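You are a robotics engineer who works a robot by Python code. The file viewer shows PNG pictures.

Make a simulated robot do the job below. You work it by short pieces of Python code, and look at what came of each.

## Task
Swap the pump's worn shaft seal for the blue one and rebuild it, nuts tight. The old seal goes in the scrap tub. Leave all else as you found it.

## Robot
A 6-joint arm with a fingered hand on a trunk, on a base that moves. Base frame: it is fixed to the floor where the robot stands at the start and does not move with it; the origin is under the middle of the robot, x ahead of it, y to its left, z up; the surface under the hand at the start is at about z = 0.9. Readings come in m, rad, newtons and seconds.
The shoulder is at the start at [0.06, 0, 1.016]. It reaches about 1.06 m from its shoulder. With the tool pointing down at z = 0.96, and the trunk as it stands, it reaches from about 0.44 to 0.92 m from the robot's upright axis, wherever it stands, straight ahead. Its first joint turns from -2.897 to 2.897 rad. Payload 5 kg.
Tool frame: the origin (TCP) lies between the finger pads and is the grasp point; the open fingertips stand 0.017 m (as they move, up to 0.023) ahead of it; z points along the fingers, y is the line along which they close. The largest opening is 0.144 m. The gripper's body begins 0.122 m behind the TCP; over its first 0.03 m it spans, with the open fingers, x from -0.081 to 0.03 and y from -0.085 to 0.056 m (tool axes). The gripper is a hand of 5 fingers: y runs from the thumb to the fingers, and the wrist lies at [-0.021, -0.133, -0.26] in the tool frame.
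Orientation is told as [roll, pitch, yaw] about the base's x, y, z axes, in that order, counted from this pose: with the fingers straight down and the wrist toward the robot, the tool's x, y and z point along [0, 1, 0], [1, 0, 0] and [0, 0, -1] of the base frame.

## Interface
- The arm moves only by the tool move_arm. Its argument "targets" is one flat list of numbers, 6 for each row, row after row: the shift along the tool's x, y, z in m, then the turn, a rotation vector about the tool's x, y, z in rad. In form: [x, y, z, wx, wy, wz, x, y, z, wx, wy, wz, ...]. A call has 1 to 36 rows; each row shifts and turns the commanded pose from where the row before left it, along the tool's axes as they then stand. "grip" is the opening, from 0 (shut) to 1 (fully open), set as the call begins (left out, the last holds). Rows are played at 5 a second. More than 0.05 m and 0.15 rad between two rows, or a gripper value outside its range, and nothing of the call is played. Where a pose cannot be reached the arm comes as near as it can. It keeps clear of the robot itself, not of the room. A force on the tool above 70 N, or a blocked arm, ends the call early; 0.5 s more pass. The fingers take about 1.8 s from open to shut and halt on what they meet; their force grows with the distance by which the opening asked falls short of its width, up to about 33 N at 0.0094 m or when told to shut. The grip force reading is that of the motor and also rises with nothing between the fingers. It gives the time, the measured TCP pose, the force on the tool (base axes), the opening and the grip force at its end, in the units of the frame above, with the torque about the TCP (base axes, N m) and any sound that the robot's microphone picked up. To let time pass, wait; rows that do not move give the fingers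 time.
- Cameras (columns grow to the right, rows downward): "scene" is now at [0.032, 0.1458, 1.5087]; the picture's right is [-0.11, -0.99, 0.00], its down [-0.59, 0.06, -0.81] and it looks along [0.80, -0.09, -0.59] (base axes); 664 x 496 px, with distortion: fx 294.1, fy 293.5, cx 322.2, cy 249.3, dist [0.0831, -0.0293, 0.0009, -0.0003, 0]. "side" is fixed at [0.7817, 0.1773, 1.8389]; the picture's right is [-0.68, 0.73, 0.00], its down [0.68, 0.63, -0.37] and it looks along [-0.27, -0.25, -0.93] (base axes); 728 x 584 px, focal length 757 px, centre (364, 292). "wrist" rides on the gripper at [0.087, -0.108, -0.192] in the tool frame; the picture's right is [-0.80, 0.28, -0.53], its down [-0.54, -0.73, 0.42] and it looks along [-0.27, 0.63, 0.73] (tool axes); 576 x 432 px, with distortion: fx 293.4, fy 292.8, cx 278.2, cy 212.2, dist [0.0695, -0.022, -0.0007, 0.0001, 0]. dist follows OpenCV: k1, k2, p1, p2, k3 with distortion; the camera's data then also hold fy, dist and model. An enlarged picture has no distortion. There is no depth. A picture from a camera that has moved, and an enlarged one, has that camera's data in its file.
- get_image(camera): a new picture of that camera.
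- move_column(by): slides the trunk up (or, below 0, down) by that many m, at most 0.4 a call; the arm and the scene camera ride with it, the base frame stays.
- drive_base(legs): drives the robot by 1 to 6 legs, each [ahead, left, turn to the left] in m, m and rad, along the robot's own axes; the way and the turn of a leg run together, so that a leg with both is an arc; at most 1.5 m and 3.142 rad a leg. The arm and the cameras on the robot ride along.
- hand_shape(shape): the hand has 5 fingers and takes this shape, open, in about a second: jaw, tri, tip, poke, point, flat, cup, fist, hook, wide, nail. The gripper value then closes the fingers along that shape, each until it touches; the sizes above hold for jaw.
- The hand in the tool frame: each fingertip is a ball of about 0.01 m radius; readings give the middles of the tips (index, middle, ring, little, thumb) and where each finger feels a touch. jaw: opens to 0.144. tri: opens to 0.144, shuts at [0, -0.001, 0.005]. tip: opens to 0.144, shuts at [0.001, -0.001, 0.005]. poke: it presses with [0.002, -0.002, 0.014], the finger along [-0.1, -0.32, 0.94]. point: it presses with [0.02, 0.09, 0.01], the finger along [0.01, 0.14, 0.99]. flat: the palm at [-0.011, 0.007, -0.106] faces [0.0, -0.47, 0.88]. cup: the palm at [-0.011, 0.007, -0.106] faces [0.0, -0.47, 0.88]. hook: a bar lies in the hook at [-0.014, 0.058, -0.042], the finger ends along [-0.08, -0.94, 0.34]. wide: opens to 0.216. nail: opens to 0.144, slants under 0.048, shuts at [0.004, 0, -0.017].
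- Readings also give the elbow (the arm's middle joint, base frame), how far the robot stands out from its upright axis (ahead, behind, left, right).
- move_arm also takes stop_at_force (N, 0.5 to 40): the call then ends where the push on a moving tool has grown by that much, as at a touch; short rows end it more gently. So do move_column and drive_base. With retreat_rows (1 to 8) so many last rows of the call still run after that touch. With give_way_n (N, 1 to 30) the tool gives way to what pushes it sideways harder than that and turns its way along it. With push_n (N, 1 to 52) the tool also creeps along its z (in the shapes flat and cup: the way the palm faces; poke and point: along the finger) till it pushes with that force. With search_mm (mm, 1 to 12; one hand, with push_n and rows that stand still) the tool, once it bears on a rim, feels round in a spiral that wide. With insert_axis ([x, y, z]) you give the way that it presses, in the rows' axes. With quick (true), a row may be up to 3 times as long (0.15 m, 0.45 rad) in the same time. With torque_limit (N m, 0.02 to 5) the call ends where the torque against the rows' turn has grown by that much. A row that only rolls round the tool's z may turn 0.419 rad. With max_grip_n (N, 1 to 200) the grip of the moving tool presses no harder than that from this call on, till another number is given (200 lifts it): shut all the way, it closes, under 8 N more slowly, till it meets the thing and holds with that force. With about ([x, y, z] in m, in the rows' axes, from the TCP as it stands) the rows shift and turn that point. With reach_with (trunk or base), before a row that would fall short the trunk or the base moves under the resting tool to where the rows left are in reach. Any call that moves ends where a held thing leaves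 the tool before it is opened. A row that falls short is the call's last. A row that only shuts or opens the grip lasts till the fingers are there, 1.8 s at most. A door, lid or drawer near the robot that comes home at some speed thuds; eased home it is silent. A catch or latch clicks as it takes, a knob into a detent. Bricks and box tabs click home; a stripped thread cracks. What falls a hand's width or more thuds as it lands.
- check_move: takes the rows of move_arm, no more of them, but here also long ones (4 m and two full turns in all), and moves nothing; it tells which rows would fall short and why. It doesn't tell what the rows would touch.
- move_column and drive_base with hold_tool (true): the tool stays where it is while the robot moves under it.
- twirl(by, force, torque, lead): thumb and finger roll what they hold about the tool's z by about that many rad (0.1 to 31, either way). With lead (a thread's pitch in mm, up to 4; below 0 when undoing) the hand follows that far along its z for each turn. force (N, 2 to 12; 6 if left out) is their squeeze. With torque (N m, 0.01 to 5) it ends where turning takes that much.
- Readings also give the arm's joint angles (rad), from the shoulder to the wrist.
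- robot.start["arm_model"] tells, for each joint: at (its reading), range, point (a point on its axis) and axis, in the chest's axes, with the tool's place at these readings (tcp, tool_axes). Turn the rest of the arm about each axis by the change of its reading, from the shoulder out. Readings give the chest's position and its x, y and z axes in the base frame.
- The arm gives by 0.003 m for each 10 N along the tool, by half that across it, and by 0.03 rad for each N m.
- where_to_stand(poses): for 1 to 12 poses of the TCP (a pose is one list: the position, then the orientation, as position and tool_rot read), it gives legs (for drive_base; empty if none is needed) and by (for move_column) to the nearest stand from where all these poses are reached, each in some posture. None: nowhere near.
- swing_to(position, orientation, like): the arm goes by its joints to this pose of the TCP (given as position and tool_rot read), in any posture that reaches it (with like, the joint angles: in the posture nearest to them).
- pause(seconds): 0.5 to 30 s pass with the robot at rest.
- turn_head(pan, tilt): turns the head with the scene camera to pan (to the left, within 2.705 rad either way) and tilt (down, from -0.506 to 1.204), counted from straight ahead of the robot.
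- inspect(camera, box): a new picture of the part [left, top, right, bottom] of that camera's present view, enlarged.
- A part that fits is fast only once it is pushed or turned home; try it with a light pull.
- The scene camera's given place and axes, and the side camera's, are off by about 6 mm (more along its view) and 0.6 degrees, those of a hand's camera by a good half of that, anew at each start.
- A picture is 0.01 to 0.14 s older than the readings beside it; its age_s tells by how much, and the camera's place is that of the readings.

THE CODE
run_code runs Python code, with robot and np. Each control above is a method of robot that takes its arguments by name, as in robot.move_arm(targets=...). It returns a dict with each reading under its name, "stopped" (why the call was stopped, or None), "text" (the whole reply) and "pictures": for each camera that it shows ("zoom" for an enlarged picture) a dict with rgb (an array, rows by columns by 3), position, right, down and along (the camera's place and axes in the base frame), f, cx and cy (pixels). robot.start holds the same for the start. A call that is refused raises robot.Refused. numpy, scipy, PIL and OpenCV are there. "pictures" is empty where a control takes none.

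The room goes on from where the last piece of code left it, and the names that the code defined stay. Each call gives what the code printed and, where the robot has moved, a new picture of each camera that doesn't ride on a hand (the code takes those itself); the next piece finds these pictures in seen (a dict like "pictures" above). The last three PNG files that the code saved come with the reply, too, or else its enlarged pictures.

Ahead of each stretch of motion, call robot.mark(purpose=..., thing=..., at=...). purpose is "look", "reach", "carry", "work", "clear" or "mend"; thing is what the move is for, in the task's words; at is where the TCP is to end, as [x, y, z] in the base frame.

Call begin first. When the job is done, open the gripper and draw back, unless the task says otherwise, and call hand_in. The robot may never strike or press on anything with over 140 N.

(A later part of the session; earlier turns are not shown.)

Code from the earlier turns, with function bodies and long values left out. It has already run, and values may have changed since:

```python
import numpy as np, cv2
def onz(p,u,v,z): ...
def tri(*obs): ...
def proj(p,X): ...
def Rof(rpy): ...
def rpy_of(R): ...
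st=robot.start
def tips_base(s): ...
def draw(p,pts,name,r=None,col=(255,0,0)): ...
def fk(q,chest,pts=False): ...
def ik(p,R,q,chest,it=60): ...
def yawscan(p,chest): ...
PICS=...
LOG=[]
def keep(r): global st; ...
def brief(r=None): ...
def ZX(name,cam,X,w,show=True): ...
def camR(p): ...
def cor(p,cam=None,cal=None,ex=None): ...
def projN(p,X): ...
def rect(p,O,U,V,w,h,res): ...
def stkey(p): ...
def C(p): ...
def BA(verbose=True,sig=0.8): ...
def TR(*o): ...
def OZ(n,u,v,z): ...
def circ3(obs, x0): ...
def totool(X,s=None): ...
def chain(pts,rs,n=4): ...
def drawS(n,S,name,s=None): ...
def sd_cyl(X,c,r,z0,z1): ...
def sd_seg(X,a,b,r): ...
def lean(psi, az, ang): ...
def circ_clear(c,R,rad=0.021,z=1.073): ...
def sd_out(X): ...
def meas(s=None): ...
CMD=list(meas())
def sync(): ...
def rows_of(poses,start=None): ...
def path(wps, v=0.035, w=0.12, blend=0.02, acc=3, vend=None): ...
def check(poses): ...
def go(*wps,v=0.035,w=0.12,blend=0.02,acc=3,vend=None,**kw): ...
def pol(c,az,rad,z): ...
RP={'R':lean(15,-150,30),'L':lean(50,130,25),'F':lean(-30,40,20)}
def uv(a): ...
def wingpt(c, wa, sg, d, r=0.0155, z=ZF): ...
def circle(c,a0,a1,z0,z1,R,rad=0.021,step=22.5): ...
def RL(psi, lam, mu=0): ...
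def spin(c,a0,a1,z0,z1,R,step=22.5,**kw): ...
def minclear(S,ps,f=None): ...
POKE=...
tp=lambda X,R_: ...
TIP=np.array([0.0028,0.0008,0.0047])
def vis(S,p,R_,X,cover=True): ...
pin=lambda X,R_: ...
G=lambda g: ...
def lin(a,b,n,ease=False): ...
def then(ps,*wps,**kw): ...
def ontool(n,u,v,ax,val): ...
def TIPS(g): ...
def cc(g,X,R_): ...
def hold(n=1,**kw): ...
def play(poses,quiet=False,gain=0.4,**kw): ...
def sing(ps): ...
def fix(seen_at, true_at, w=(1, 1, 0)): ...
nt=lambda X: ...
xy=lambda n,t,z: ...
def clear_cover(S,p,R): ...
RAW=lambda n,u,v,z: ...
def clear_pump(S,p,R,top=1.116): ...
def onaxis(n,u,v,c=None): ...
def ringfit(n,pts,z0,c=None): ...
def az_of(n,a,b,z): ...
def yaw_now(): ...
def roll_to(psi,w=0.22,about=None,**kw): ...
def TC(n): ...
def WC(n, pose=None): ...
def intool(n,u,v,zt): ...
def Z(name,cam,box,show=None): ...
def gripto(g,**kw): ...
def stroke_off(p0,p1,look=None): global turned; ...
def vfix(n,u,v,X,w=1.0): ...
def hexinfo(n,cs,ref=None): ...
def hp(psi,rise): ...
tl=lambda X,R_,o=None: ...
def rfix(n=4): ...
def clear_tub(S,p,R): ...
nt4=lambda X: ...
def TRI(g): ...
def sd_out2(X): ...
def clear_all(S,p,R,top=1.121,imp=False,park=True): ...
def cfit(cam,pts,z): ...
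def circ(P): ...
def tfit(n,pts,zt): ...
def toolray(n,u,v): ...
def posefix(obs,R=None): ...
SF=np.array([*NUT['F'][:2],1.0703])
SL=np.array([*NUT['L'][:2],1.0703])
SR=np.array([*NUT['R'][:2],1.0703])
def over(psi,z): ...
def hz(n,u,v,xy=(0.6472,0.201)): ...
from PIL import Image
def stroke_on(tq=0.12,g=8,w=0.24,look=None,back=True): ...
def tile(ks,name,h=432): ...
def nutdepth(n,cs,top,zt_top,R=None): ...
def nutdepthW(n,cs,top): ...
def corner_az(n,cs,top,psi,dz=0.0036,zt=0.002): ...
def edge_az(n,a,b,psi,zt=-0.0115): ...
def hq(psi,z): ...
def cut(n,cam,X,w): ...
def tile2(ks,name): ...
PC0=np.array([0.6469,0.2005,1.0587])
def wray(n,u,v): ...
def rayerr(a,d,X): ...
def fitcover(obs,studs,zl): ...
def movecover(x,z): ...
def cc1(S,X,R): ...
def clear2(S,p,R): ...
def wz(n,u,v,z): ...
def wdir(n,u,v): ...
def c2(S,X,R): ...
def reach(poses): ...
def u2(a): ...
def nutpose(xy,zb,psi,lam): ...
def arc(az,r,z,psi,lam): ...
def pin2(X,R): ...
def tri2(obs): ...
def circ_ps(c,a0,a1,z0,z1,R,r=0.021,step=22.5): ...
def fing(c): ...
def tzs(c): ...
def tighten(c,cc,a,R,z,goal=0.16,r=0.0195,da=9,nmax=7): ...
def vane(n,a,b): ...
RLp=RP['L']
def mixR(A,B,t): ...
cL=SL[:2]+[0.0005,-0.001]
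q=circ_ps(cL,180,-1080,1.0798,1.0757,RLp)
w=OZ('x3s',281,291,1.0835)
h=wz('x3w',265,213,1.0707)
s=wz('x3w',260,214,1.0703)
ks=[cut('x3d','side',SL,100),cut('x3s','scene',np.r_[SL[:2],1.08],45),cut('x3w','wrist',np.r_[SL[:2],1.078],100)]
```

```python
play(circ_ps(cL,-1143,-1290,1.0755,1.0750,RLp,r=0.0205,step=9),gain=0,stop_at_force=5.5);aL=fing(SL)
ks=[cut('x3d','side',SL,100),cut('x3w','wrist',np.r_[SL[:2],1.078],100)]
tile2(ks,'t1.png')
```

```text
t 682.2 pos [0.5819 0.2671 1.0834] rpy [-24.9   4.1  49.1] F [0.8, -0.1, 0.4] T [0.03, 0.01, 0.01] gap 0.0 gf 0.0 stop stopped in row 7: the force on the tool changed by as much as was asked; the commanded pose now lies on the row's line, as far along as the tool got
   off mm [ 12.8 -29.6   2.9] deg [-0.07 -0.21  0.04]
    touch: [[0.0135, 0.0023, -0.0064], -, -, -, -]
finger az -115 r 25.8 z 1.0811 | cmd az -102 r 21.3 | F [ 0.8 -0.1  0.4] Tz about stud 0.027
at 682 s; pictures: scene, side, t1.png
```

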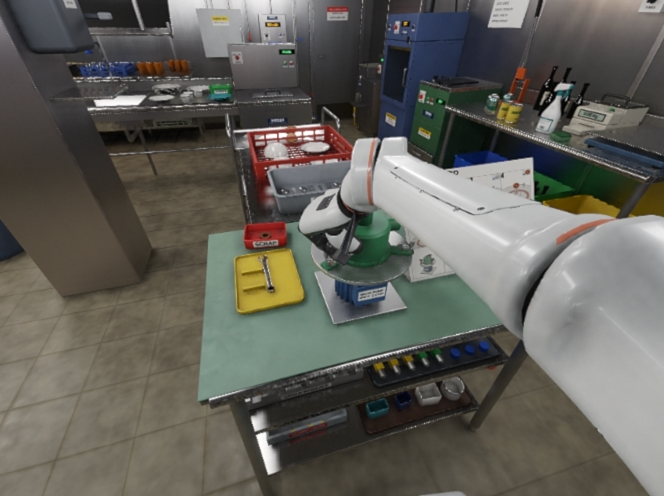

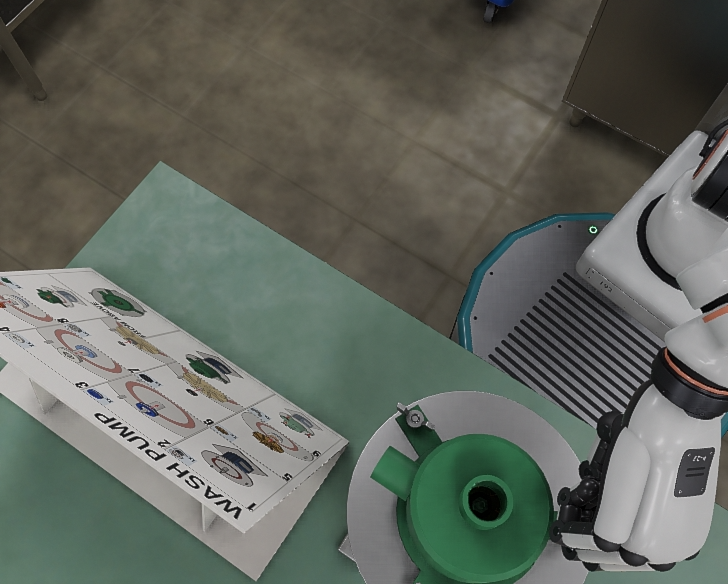

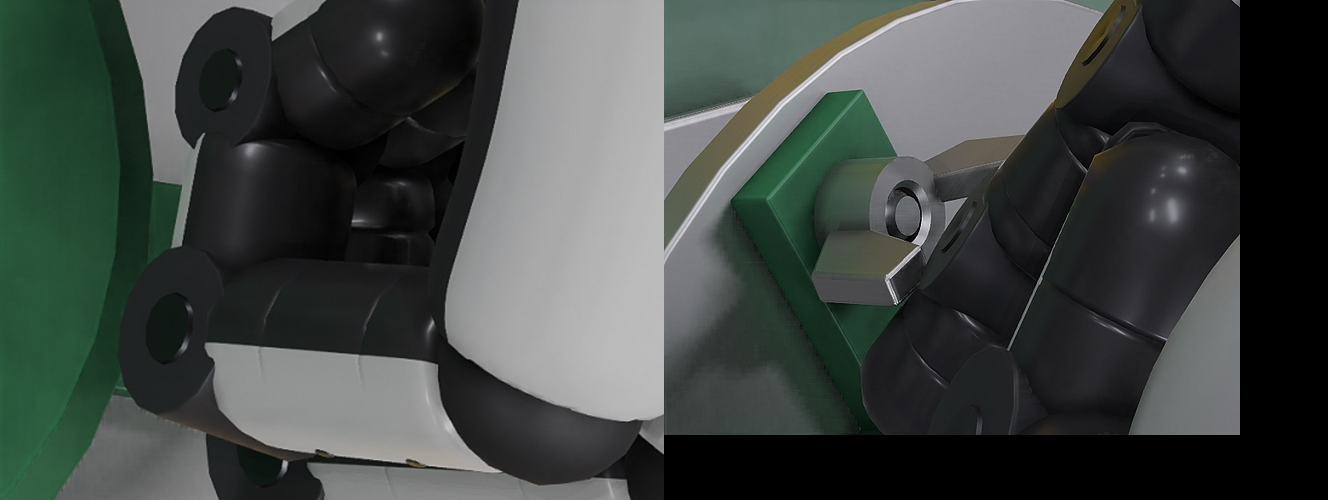

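```python
def waz(n,wing,hub,dz=0.0127,z=1.070):
    d=wz(n,*wing,z+dz)-wz(n,*hub,z);return round(np.degrees(np.arctan2(d[1],d[0])),1),round(np.linalg.norm(d[:2])*1e3,1)
print(waz('x3w',(241,276),(243,211)))
aL=tighten(SL,cL,-102,RLp,1.075,r=0.0205,nmax=3)
ks=[cut('x3s','scene',np.r_[SL[:2],1.08],45),cut('x3w','wrist',np.r_[SL[:2],1.078],100)]
tile2(ks,'t1.png');print(st['touch'])
```

```text
(np.float64(-154.2), np.float64(18.1))
finger az -118 r 24.4 z 1.0783 | cmd az -109 r 21.3 | F [ 1.9 -1.6  1.5] Tz about stud 0.041
finger az -124 r 21.9 z 1.0779 | cmd az -117 r 21.1 | F [-0.8 -2.8  4.5] Tz about stud 0.044
finger az -131 r 20.1 z 1.0782 | cmd az -126 r 21.0 | F [-0.7 -3.1  4.5] Tz about stud 0.019
[[0.0098, 0.0131, -0.004], None, None, None, None]
at 685 s; pictures: scene, side, t1.png
```

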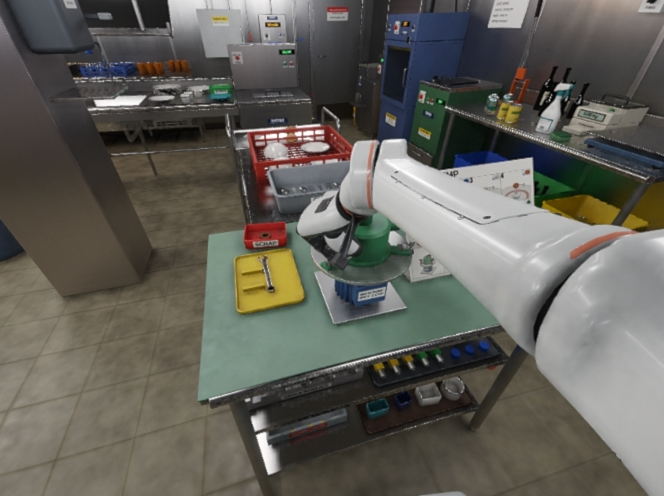

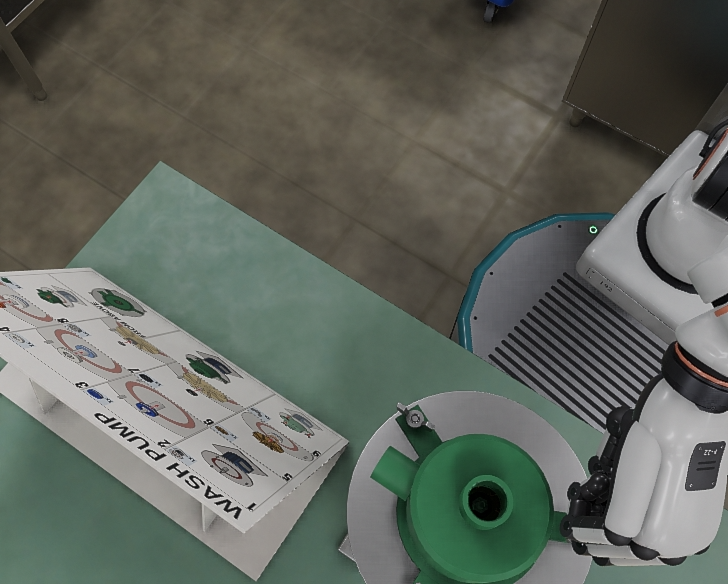

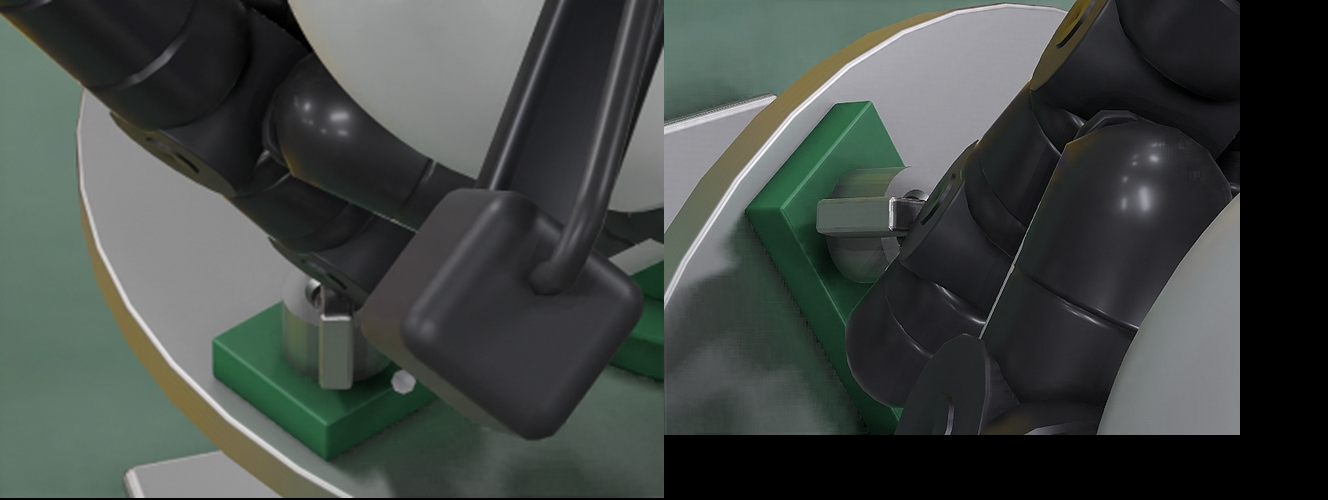

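```python
play(circ_ps(cL,-126,-146,1.075,1.076,RLp,r=0.0205,step=10),gain=0,quiet=True);fing(SL)
if tzs(SL)<0.09:
    play(circ_ps(cL,-146,-215,1.076,1.0755,RLp,r=0.0205,step=9),gain=0,stop_at_force=6);aL=fing(SL)
ks=[cut('x3d','side',SL,100),cut('x3w','wrist',np.r_[SL[:2],1.078],100)]
tile2(ks,'t1.png')
```

```text
finger az -148 r 21.6 z 1.0772 | cmd az -143 r 20.7 | F [-0.1 -1.2  1.1] Tz about stud -0.010
t 688.1 pos [0.5671 0.2981 1.0821] rpy [-24.9   4.2  49. ] F [-3.8, -4.2, 1.3] T [0.0, 0.01, 0.01] gap 0.0 gf 0.0 stop None
   off mm [-3.  -0.1  1.1] deg [-0.19 -0.17 -0.02]
    touch: [[0.0013, 0.0086, 0.0008], -, -, -, -]
finger az 159 r 24.6 z 1.0776 | cmd az 147 r 19.5 | F [-3.8 -4.2  1.3] Tz about stud 0.128
at 688 s; pictures: scene, side, t1.png
```

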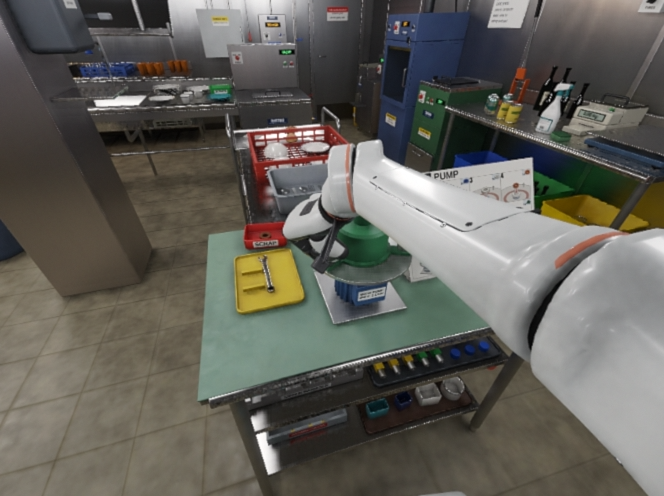

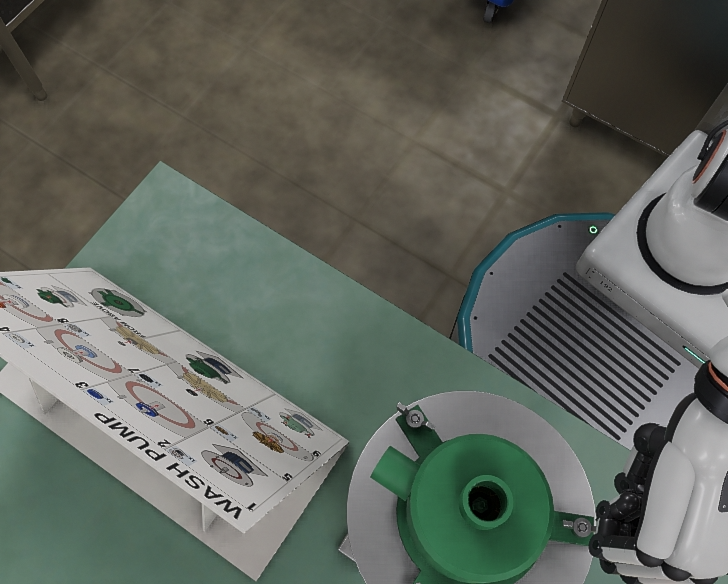

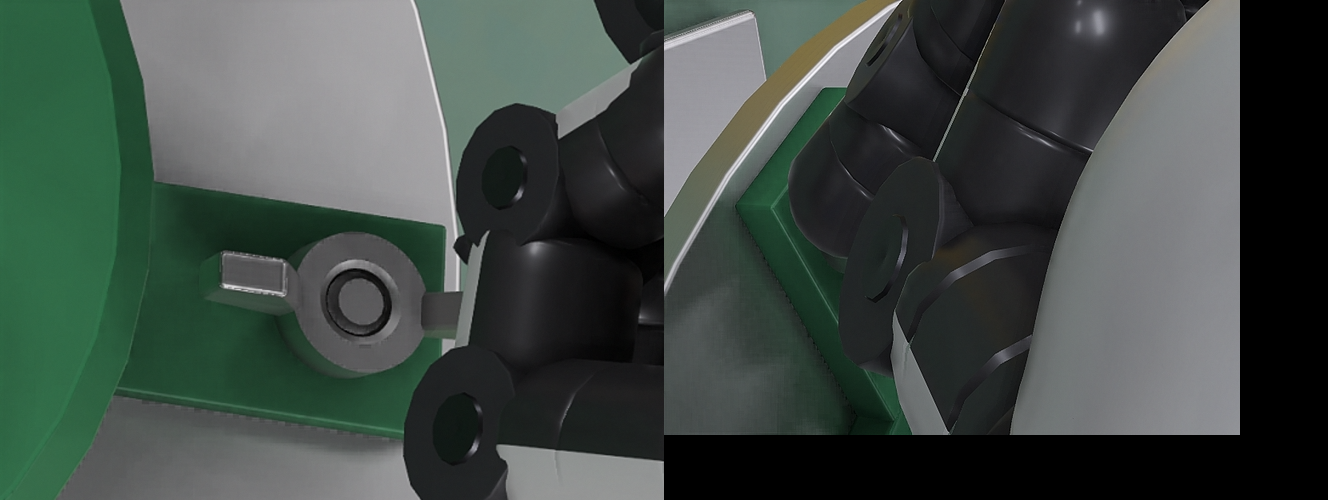

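```python
import cv2
def wing_side(n,u0,v0):
    # bright wing top near (u0,v0): centre of its outline
    g=cv2.cvtColor(PICS[n]['rgb'],cv2.COLOR_RGB2GRAY).astype(float)
    return g
def Laz(u,v):
    d=OZ('x3d',u,v,1.0829)-s_L;return round((np.degrees(np.arctan2(d[1],d[0]))+180)%360,1)
s_L=OZ('Lref',360,300,1.0703)
print(Laz(254,274))
ims=[PICS['x3d']['rgb'][200:360,180:340]]
aL=145
for i in range(2):
    play([tp(np.r_[cL,1.0755]+0.020*u2(aL-3),RLp),tp(np.r_[cL,1.0755]+0.020*u2(aL-6),RLp)],gain=0,quiet=True);aL-=6
    fing(SL);cut('x3d','side',SL,100);ims.append(PICS['x3d']['rgb'][200:360,180:340])
    if tzs(SL)>0.2: break
Image.fromarray(np.hstack(ims)).resize((480*len(ims),480),Image.LANCZOS).save('t1.png')
```

```text
125.5
finger az 154 r 23.5 z 1.0768 | cmd az 140 r 19.0 | F [-6.3 -5.  -1.2] Tz about stud 0.147
finger az 148 r 22.1 z 1.0776 | cmd az 134 r 18.9 | F [-8.5 -5.8  0.8] Tz about stud 0.184
at 690 s; pictures: scene, side, t1.png
```

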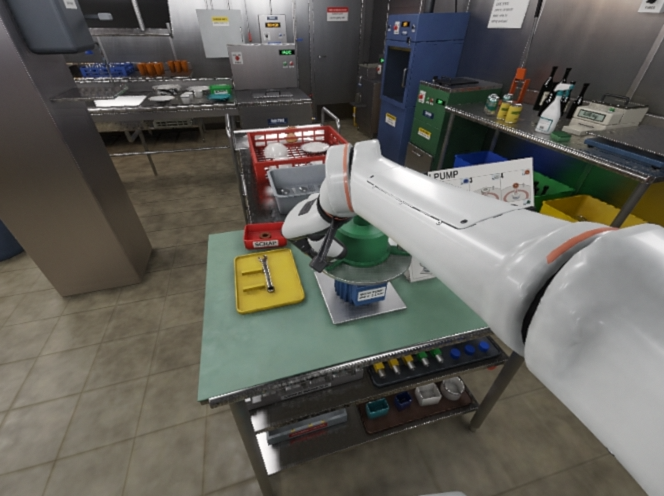

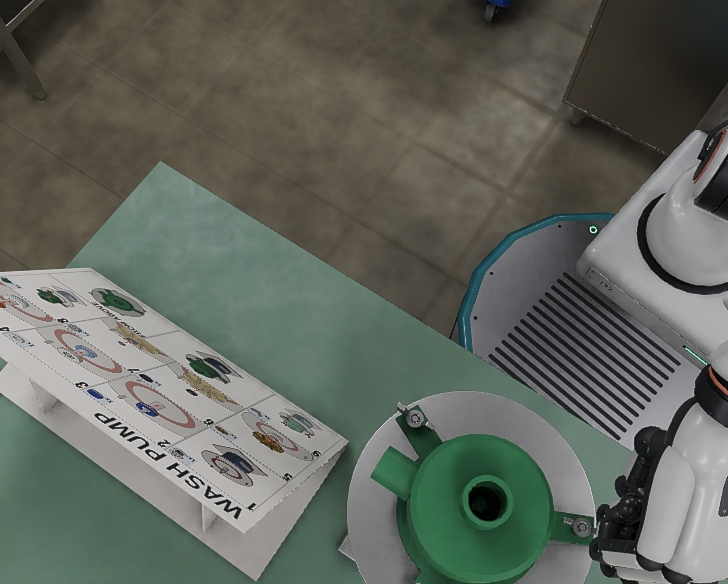

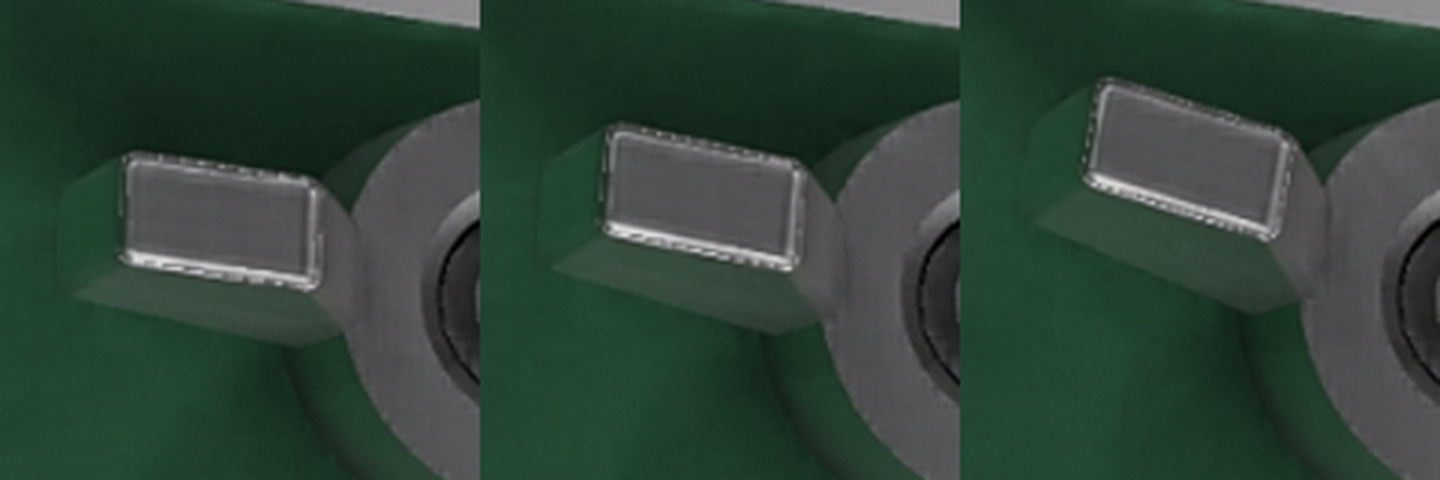

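```python
for k in ['a1d','a2d','a2w','a2s','a3d','a3w','a3s','a4d','b1s','b1w','b2s','b2w','b2d','b3s','b3d','c1w','c2w','c3w','c3d','c4w','c5w']:
    s_=PICS[k].get('st');print(k,s_ and (s_['time'],s_['ft_force'],s_['ft_torque'],s_['position']))
tile(['a2d','a3d','a2s','a3s'],'t1.png');tile(['c1w','c2w','c3w','c4w'],'t2.png');tile(['b1s','b1w','b2w','b2d'],'t3.png')
```

```text
a1d (10.3, [-0.1, 0.3, 0.5], [-0.01, 0.0, -0.01], [0.6308, 0.0971, 1.1063])
a2d (16.9, [0.8, 2.2, 0.7], [0.0, -0.03, -0.01], [0.6059, 0.1113, 1.0773])
a2w (16.9, [0.8, 2.2, 0.7], [0.0, -0.03, -0.01], [0.6059, 0.1113, 1.0773])
a2s (16.9, [0.8, 2.2, 0.7], [0.0, -0.03, -0.01], [0.6059, 0.1113, 1.0773])
a3d (20.2, [0.2, -0.5, -1.0], [0.04, 0.01, 0.01], [0.6245, 0.0749, 1.0786])
a3w (20.2, [0.2, -0.5, -1.0], [0.04, 0.01, 0.01], [0.6245, 0.0749, 1.0786])
a3s (20.2, [0.2, -0.5, -1.0], [0.04, 0.01, 0.01], [0.6245, 0.0749, 1.0786])
a4d (23.9, [-1.9, -1.6, -1.0], [-0.03, -0.02, -0.01], [0.6262, 0.0752, 1.0813])
b1s (45.3, [-0.1, 0.2, 0.9], [-0.04, -0.03, 0.01], [0.5664, 0.2806, 1.0808])
b1w (45.3, [-0.1, 0.2, 0.9], [-0.04, -0.03, 0.01], [0.5664, 0.2806, 1.0808])
b2s (64.8, [1.5, 0.4, -0.1], [0.02, -0.02, 0.0], [0.585, 0.3074, 1.0855])
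b2w (64.8, [1.5, 0.4, -0.1], [0.02, -0.02, 0.0], [0.585, 0.3074, 1.0855])
b2d (64.8, [1.5, 0.4, -0.1], [0.02, -0.02, 0.0], [0.585, 0.3074, 1.0855])
b3s (71.2, [-0.7, 0.1, -0.2], [0.03, -0.05, 0.01], [0.7649, 0.2112, 1.1239])
b3d (71.2, [-0.7, 0.1, -0.2], [0.03, -0.05, 0.01], [0.7649, 0.2112, 1.1239])
c1w (71.2, [-0.7, 0.1, -0.2], [0.03, -0.05, 0.01], [0.7649, 0.2112, 1.1239])
c2w (76.2, [0.8, 1.9, 1.6], [0.04, -0.02, 0.02], [0.7493, 0.2356, 1.0805])
c3w (93.1, [-0.2, -0.1, 0.5], [0.03, -0.04, 0.01], [0.7686, 0.2231, 1.0869])
c3d (93.1, [-0.2, -0.1, 0.5], [0.03, -0.04, 0.01], [0.7686, 0.2231, 1.0869])
c4w (95.5, [0.1, 0.1, 0.4], [0.01, -0.03, -0.01], [0.764, 0.2265, 1.1513])
c5w (101.8, [-0.3, 0.5, -0.1], [-0.02, -0.01, 0.02], [0.7499, 0.2187, 1.1057])
at 690 s; pictures: t1.png, t2.png, t3.png
```

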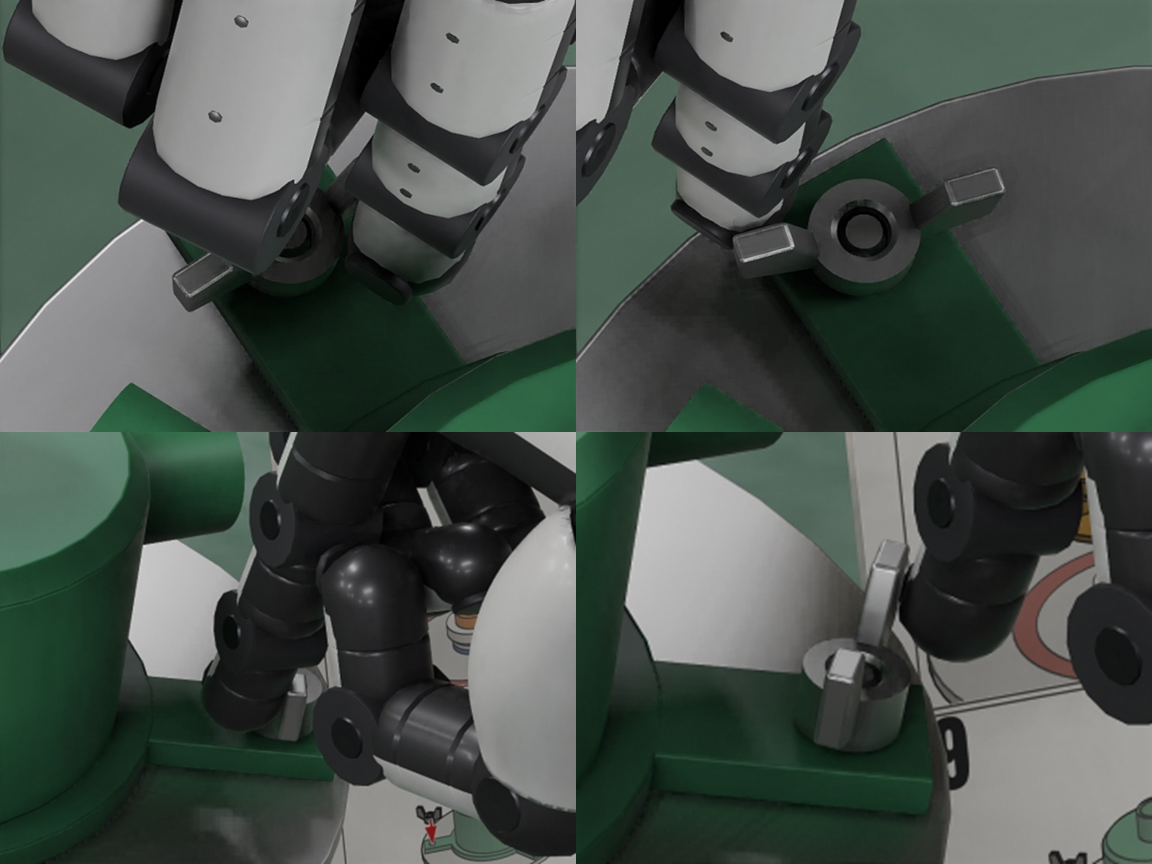

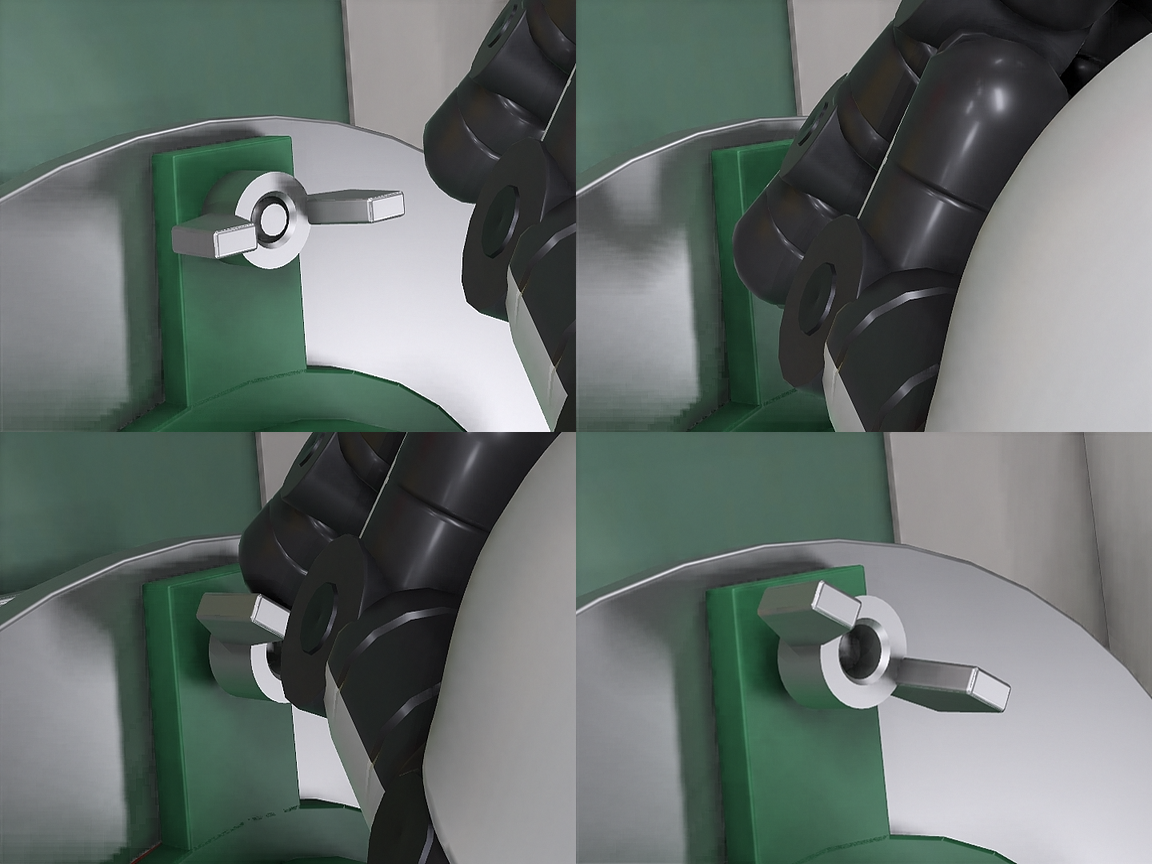

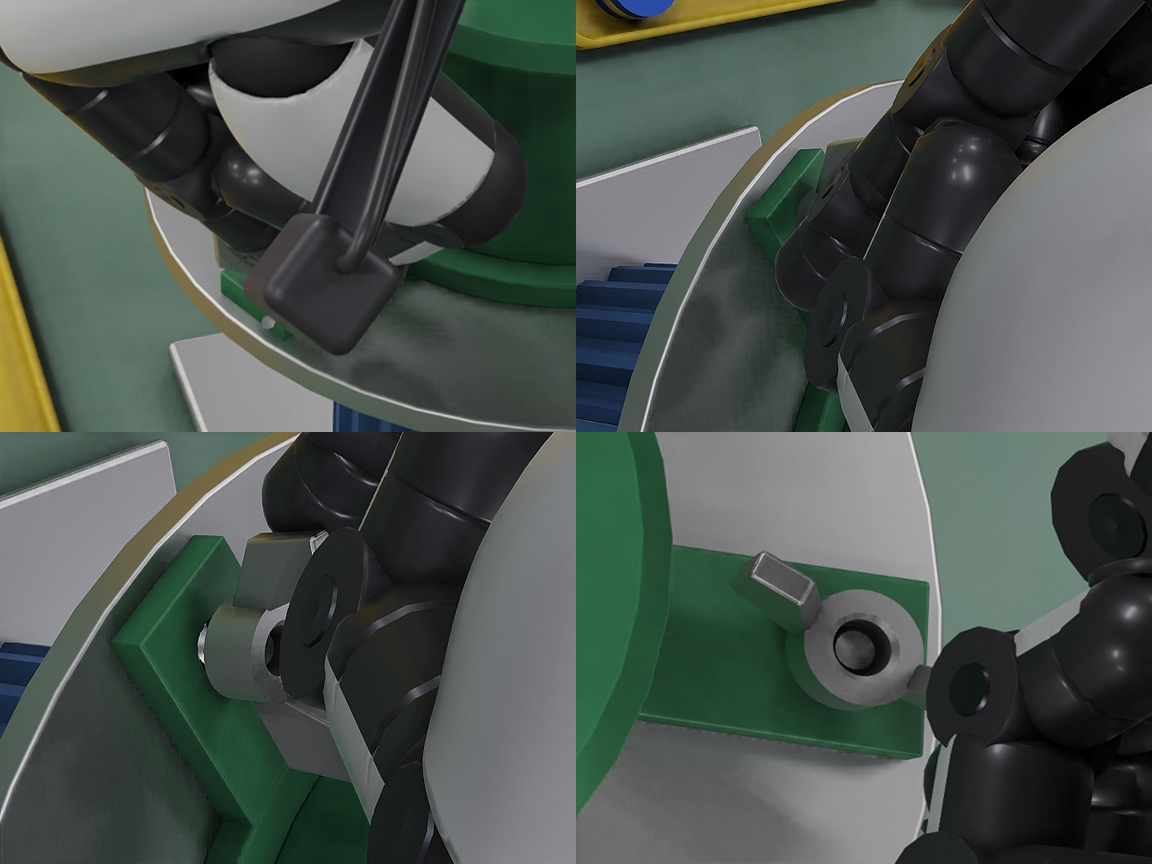

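```python
RF=RP['F'];cF=SF[:2]+[0.0,-0.0012]
robot.mark(purpose='clear',thing='left wing nut',at=list(tp(np.r_[cL,1.108]+0.024*u2(180),RLp)[0]))
back=[tp(np.r_[cL,1.076]+0.021*u2(165),RLp)]
wps=[tp(np.r_[cL,1.108]+0.024*u2(178),RLp),tp(np.r_[PC0[:2],1.122]+0.125*u2(100),mixR(RLp,RF,0.25)),tp(np.r_[PC0[:2],1.122]+0.125*u2(60),mixR(RLp,RF,0.65)),tp(np.r_[cF,1.108]+0.023*u2(110),RF),tp(np.r_[cF,1.0808]+0.0215*u2(110),RF)]
ps=back+path(wps,v=0.032,w=0.13,blend=0.012)
c=minclear(POKE,ps);print(len(ps),c);check(ps)
if c>4:
    play(back,gain=0,quiet=True)
    robot.mark(purpose='reach',thing='front wing nut',at=list(wps[-1][0]))
    play(path(wps,v=0.032,w=0.13,blend=0.012),gain=0)
    fing(SF)
    ks=[cut('x3d','side',SL,100),cut('x5w','wrist',np.r_[SF[:2],1.078],100)]
    tile2(ks,'t1.png')
```

```text
16 7.0
check: every row is in reach
fingertips at the last pose, as now bent (base frame): [[0.741, 0.242, 1.084], [0.749, 0.245, 1.156], [0.737, 0.23, 1.174], [0.73, 0.22, 1.189], [0.757, 0.261, 1.14]]
t 694.3 pos [0.7414 0.2385 1.0878] rpy [-19.    6.6 -30.8] F [-0.6, -0.5, -0.2] T [-0.04, -0.01, -0.02] gap 0.0 gf 0.0 stop None
   off mm [-1.2  2.4  1.6] deg [-0.14 -0.07  0.3 ]
finger az 112 r 22.6 z 1.0837 | cmd az 111 r 20.4 | F [-0.6 -0.5 -0.2] Tz about stud -0.003
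at 694 s; pictures: scene, side, t1.png
```

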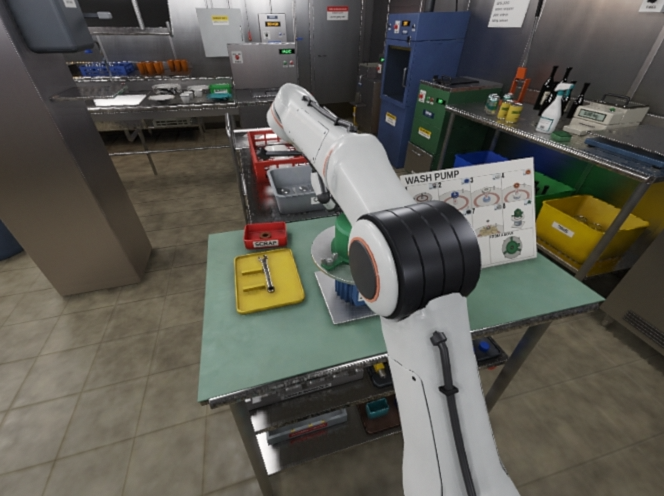

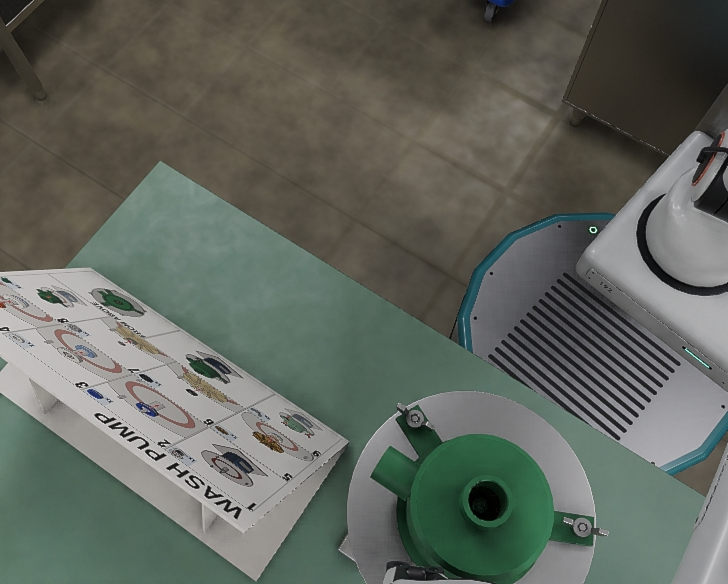

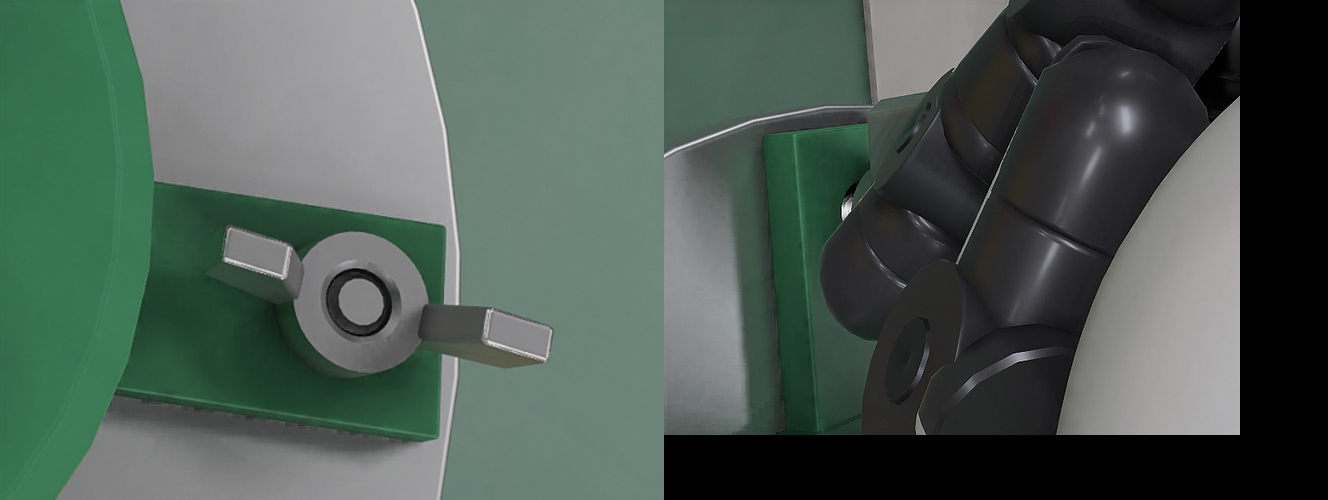

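```python
robot.mark(purpose='work',thing='front wing nut',at=list(tp(np.r_[cF,1.076]+0.021*u2(50),RF)[0]))
cF=SF[:2]+[0.0003,-0.0012]
q=circ_ps(cF,110,-1240,1.0800,1.0758,RF);print(len(q))
play(q[:30],gain=0);fing(SF)
if not st['stopped']:
    play(q[30:],gain=0);fing(SF)
ZX('x5w','wrist',np.r_[SF[:2],1.075],90)
```

```text
60
t 700.8 pos [0.7314 0.2264 1.0857] rpy [-19.    6.5 -30.8] F [-1.2, -0.7, 2.0] T [0.02, 0.02, 0.03] gap 0.0 gf 0.1 stop None
   off mm [0.2 1.6 2.4] deg [-0.17 -0.12  0.3 ]
    touch: [[0.0123, 0.0064, -0.0029], -, -, -, -]
finger az 148 r 22.7 z 1.0816 | cmd az 158 r 20.2 | F [-1.2 -0.7  2. ] Tz about stud 0.054
t 707.3 pos [0.7314 0.21   1.084 ] rpy [-19.    6.5 -30.6] F [-0.5, -2.0, 0.3] T [0.01, 0.01, 0.01] gap 0.0 gf 0.1 stop None
   off mm [0.9 1.3 2.8] deg [-0.22 -0.09  0.54]
    touch: [[0.0141, -0.0076, -0.0015], -, -, -, -]
finger az 177 r 25.9 z 1.0841 | cmd az -157 r 21.2 | F [-0.5 -2.   0.3] Tz about stud 0.045
at 707 s; pictures: scene, side, x5w.png
```

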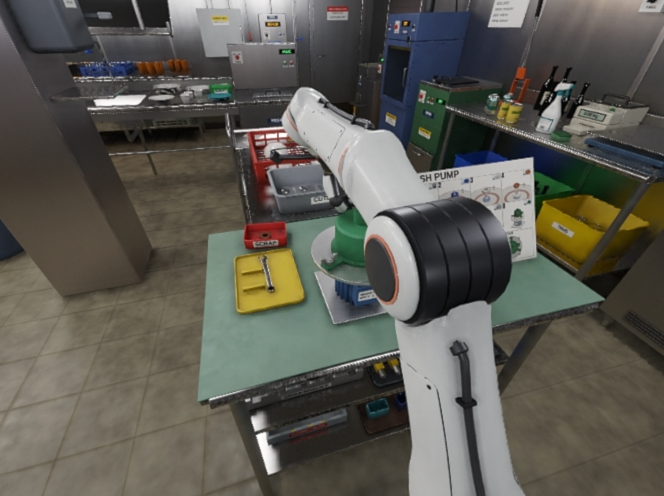

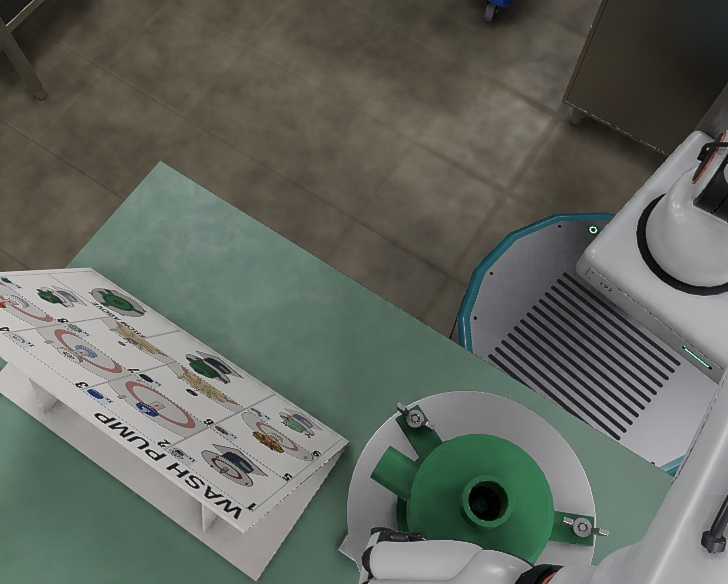

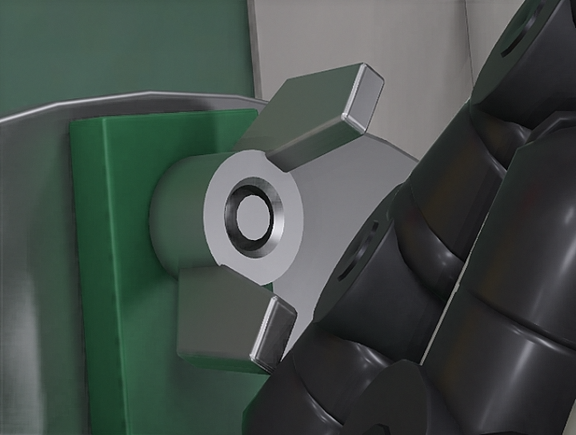

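```python
print(waz('x5w',(273,333),(253,217)),waz('x5w',(365,99),(253,217)),wz('x5w',254,217,1.0703))
play(circ_ps(cF,-160,-215,1.0752,1.0742,RF,r=0.0205,step=11),gain=0,quiet=True);fing(SF)
if tzs(SF)<0.09:
    play(circ_ps(cF,-215,-290,1.0742,1.0742,RF,r=0.0205,step=9),gain=0,stop_at_force=6);aF=fing(SF)
ZX('x5w','wrist',np.r_[SF[:2],1.075],90)
```

```text
(np.float64(154.0), np.float64(16.9)) (np.float64(-25.8), np.float64(17.1)) [0.7514 0.2196 1.0703]
finger az 138 r 32.0 z 1.0813 | cmd az 147 r 19.6 | F [-0.3  0.6  0.7] Tz about stud -0.037
t 711.0 pos [0.7566 0.2401 1.0813] rpy [-19.    6.6 -30.8] F [-1.6, 4.9, -0.4] T [0.0, 0.01, 0.0] gap 0.0 gf 0.0 stop None
   off mm [-0.7  4.9  1.7] deg [-0.16  0.01  0.31]
    touch: [[-0.0002, -0.0019, 0.0019], -, -, -, -]
finger az 91 r 32.2 z 1.0810 | cmd az 68 r 19.5 | F [-1.6  4.9 -0.4] Tz about stud 0.064
at 711 s; pictures: scene, side, x5w.png
```

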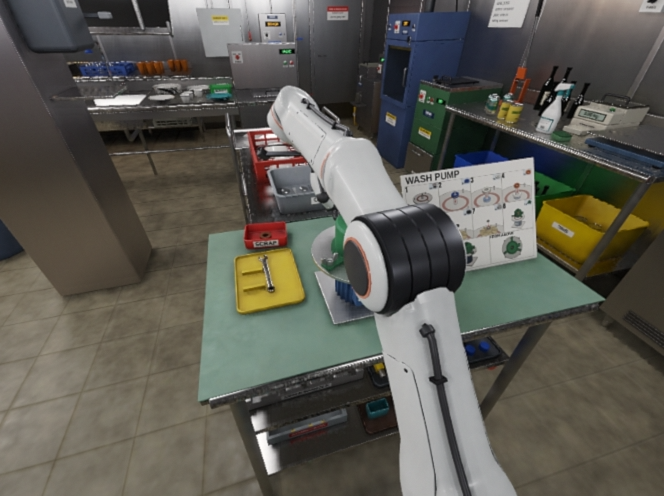

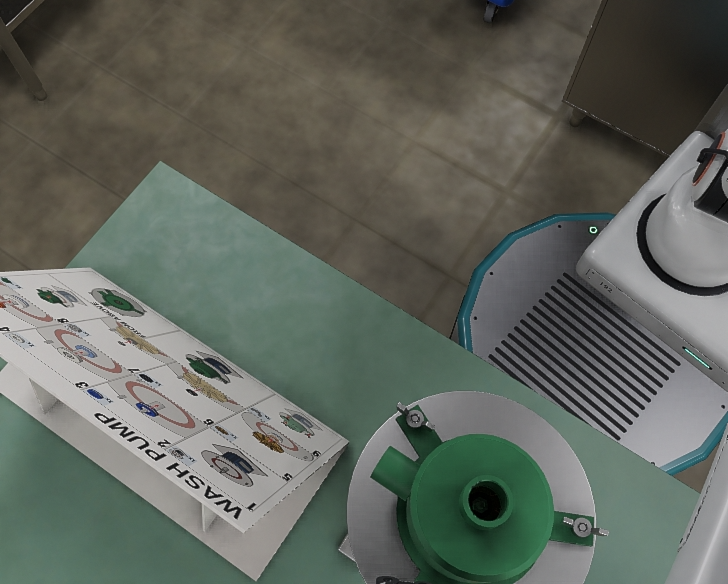

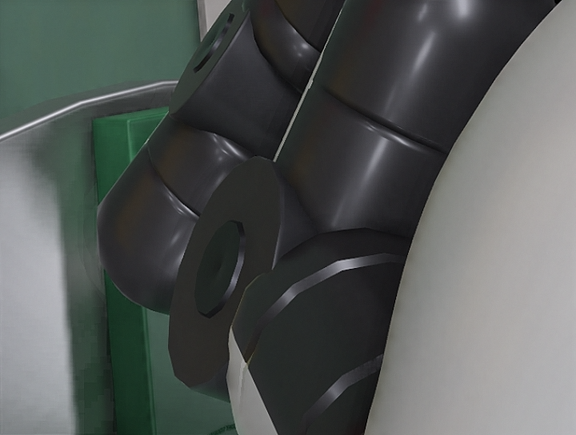

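```python
p,R=meas();T_=p+R@np.array(st['touch'][0]);d=T_-SF;print(st['fingertips'][0],T_,np.degrees(np.arctan2(d[1],d[0])),np.linalg.norm(d[:2]))
print(CMD[0],p)
for l in LOG[-8:]: print(l['time'],l['fingertips'][0],l['ft_force'],l.get('touch'))
ZX('x6d','side',np.r_[SF[:2],1.08]+[-0.01,-0.02,0],100)
```

```text
[0.0057, -0.0104, -0.0004] [0.7544 0.2405 1.0798] 80.66875038178844 0.02277695442463678
[0.7573 0.2352 1.0796] [0.7566 0.2401 1.0813]
688.8 [0.0038, -0.0017, 0.0034] [-6.3, -5.0, -1.2] [[-0.0032, 0.0068, 0.0035], None, None, None, None]
689.7 [0.0038, -0.0017, 0.0034] [-8.5, -5.8, 0.8] [[-0.0027, 0.007, 0.0031], None, None, None, None]
690.4 [0.0019, 0.0068, 0.006] [-8.6, -2.4, 1.0] [[-0.0052, 0.0149, 0.0051], None, None, None, None]
694.3 [0.0022, 0.0011, 0.0035] [-0.6, -0.5, -0.2] None
700.8 [0.0043, -0.0013, 0.003] [-1.2, -0.7, 2.0] [[0.0123, 0.0064, -0.0029], None, None, None, None]
707.3 [0.0048, -0.0104, -0.0005] [-0.5, -2.0, 0.3] [[0.0141, -0.0076, -0.0015], None, None, None, None]
708.8 [0.0058, -0.01, 0.0003] [-0.3, 0.6, 0.7] [[0.0109, 0.0028, -0.0035], None, None, None, None]
711.0 [0.0057, -0.0104, -0.0004] [-1.6, 4.9, -0.4] [[-0.0002, -0.0019, 0.0019], None, None, None, None]
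at 711 s; pictures: x6d.png
```

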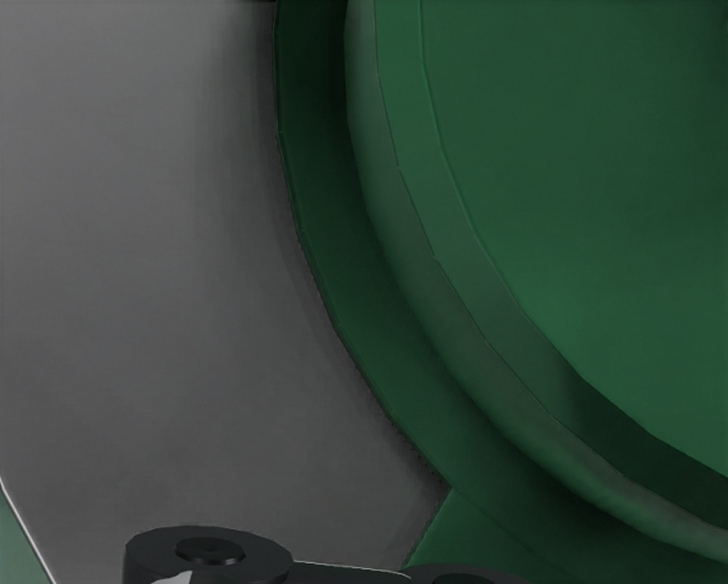

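```python
TIP0=TIP.copy();TIP=np.array([0.0055,-0.0100,0.0])
cF=SF[:2]+[0.0005,-0.0015]
ps=[tp(np.r_[cF,1.0785]+[-0.006,0.030,0],RF),tp(np.r_[cF,1.0765]+[-0.013,0.025,0],RF),tp(np.r_[cF,1.0752]+0.0205*u2(122),RF)]
ps2=circ_ps(cF,122,88,1.0752,1.075,RF,r=0.020,step=9)
print(minclear(POKE,ps+ps2+circ_ps(cF,88,20,1.075,1.075,RF,r=0.02)))
robot.mark(purpose='mend',thing='front wing nut',at=list(ps[-1][0]))
play(ps,gain=0,quiet=True);fing(SF);print(st['fingertips'][0])
robot.mark(purpose='work',thing='front wing nut',at=list(tp(np.r_[cF,1.075]+0.02*u2(45),RF)[0]))
if np.linalg.norm(np.array(st['fingertips'][0])-TIP)<0.004:
    play(ps2,gain=0,quiet=True);fing(SF);print(st['fingertips'][0],st.get('touch'))
ZX('x5w','wrist',np.r_[SF[:2],1.075],90)
```

```text
1.4
finger az 122 r 32.6 z 1.0826 | cmd az 123 r 19.0 | F [-3.5 12.9  2.6] Tz about stud -0.058
[0.0059, -0.0164, -0.0031]
at 712 s; pictures: scene, side, x5w.png
```

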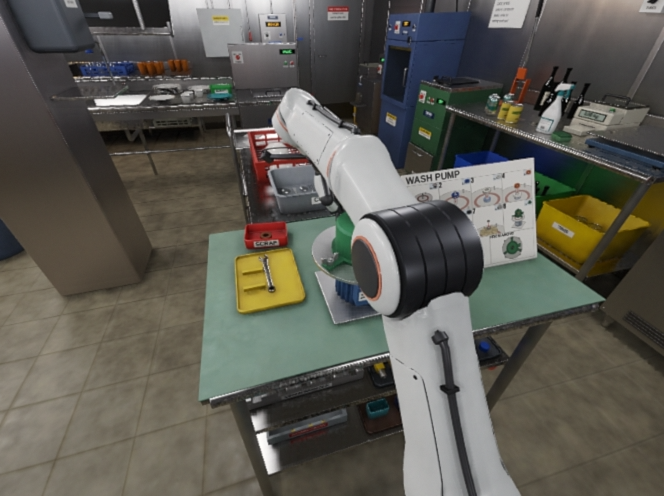

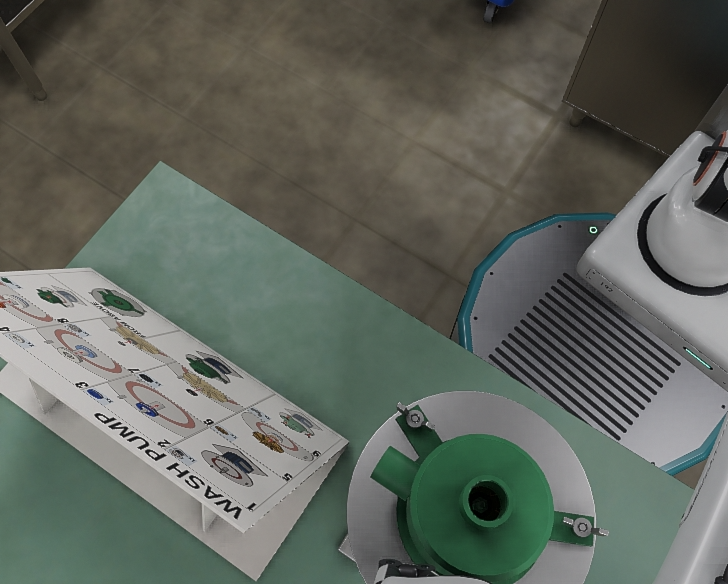

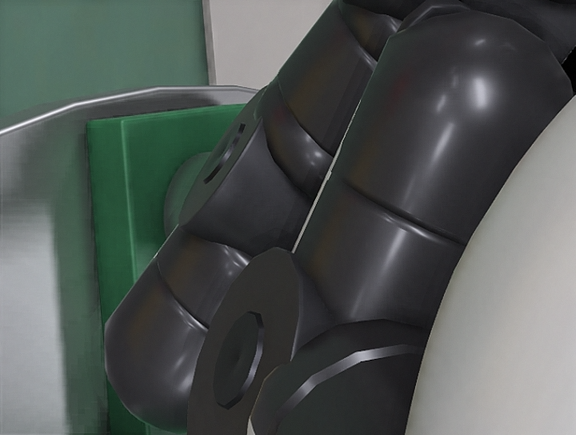

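```python
robot.mark(purpose='mend',thing='front wing nut',at=list(CMD[0]+[0,0.016,0.03]))
p=CMD[0].copy();o=u2(112)
play([(p+0.008*o,RF),(p+0.016*o+[0,0,0.002],RF),(p+0.018*o+[0,0,0.014],RF),(p+0.012*o+[0,0,0.030],RF),(p+0.006*o+[0,0,0.036],RF)],gain=0)
print(st['fingertips'][0])
ZX('x5w','wrist',np.r_[SF[:2],1.075],90)
```

```text
t 713.6 pos [0.7422 0.2297 1.1139] rpy [-18.9   6.6 -30.8] F [-1.1, -0.4, 0.0] T [0.03, -0.02, 0.0] gap 0.0 gf 0.0 stop None
   off mm [-1.9 -0.1  2.1] deg [-0.06 -0.05  0.3 ]
[0.0036, -0.0007, 0.0041]
at 714 s; pictures: scene, side, x5w.png
```

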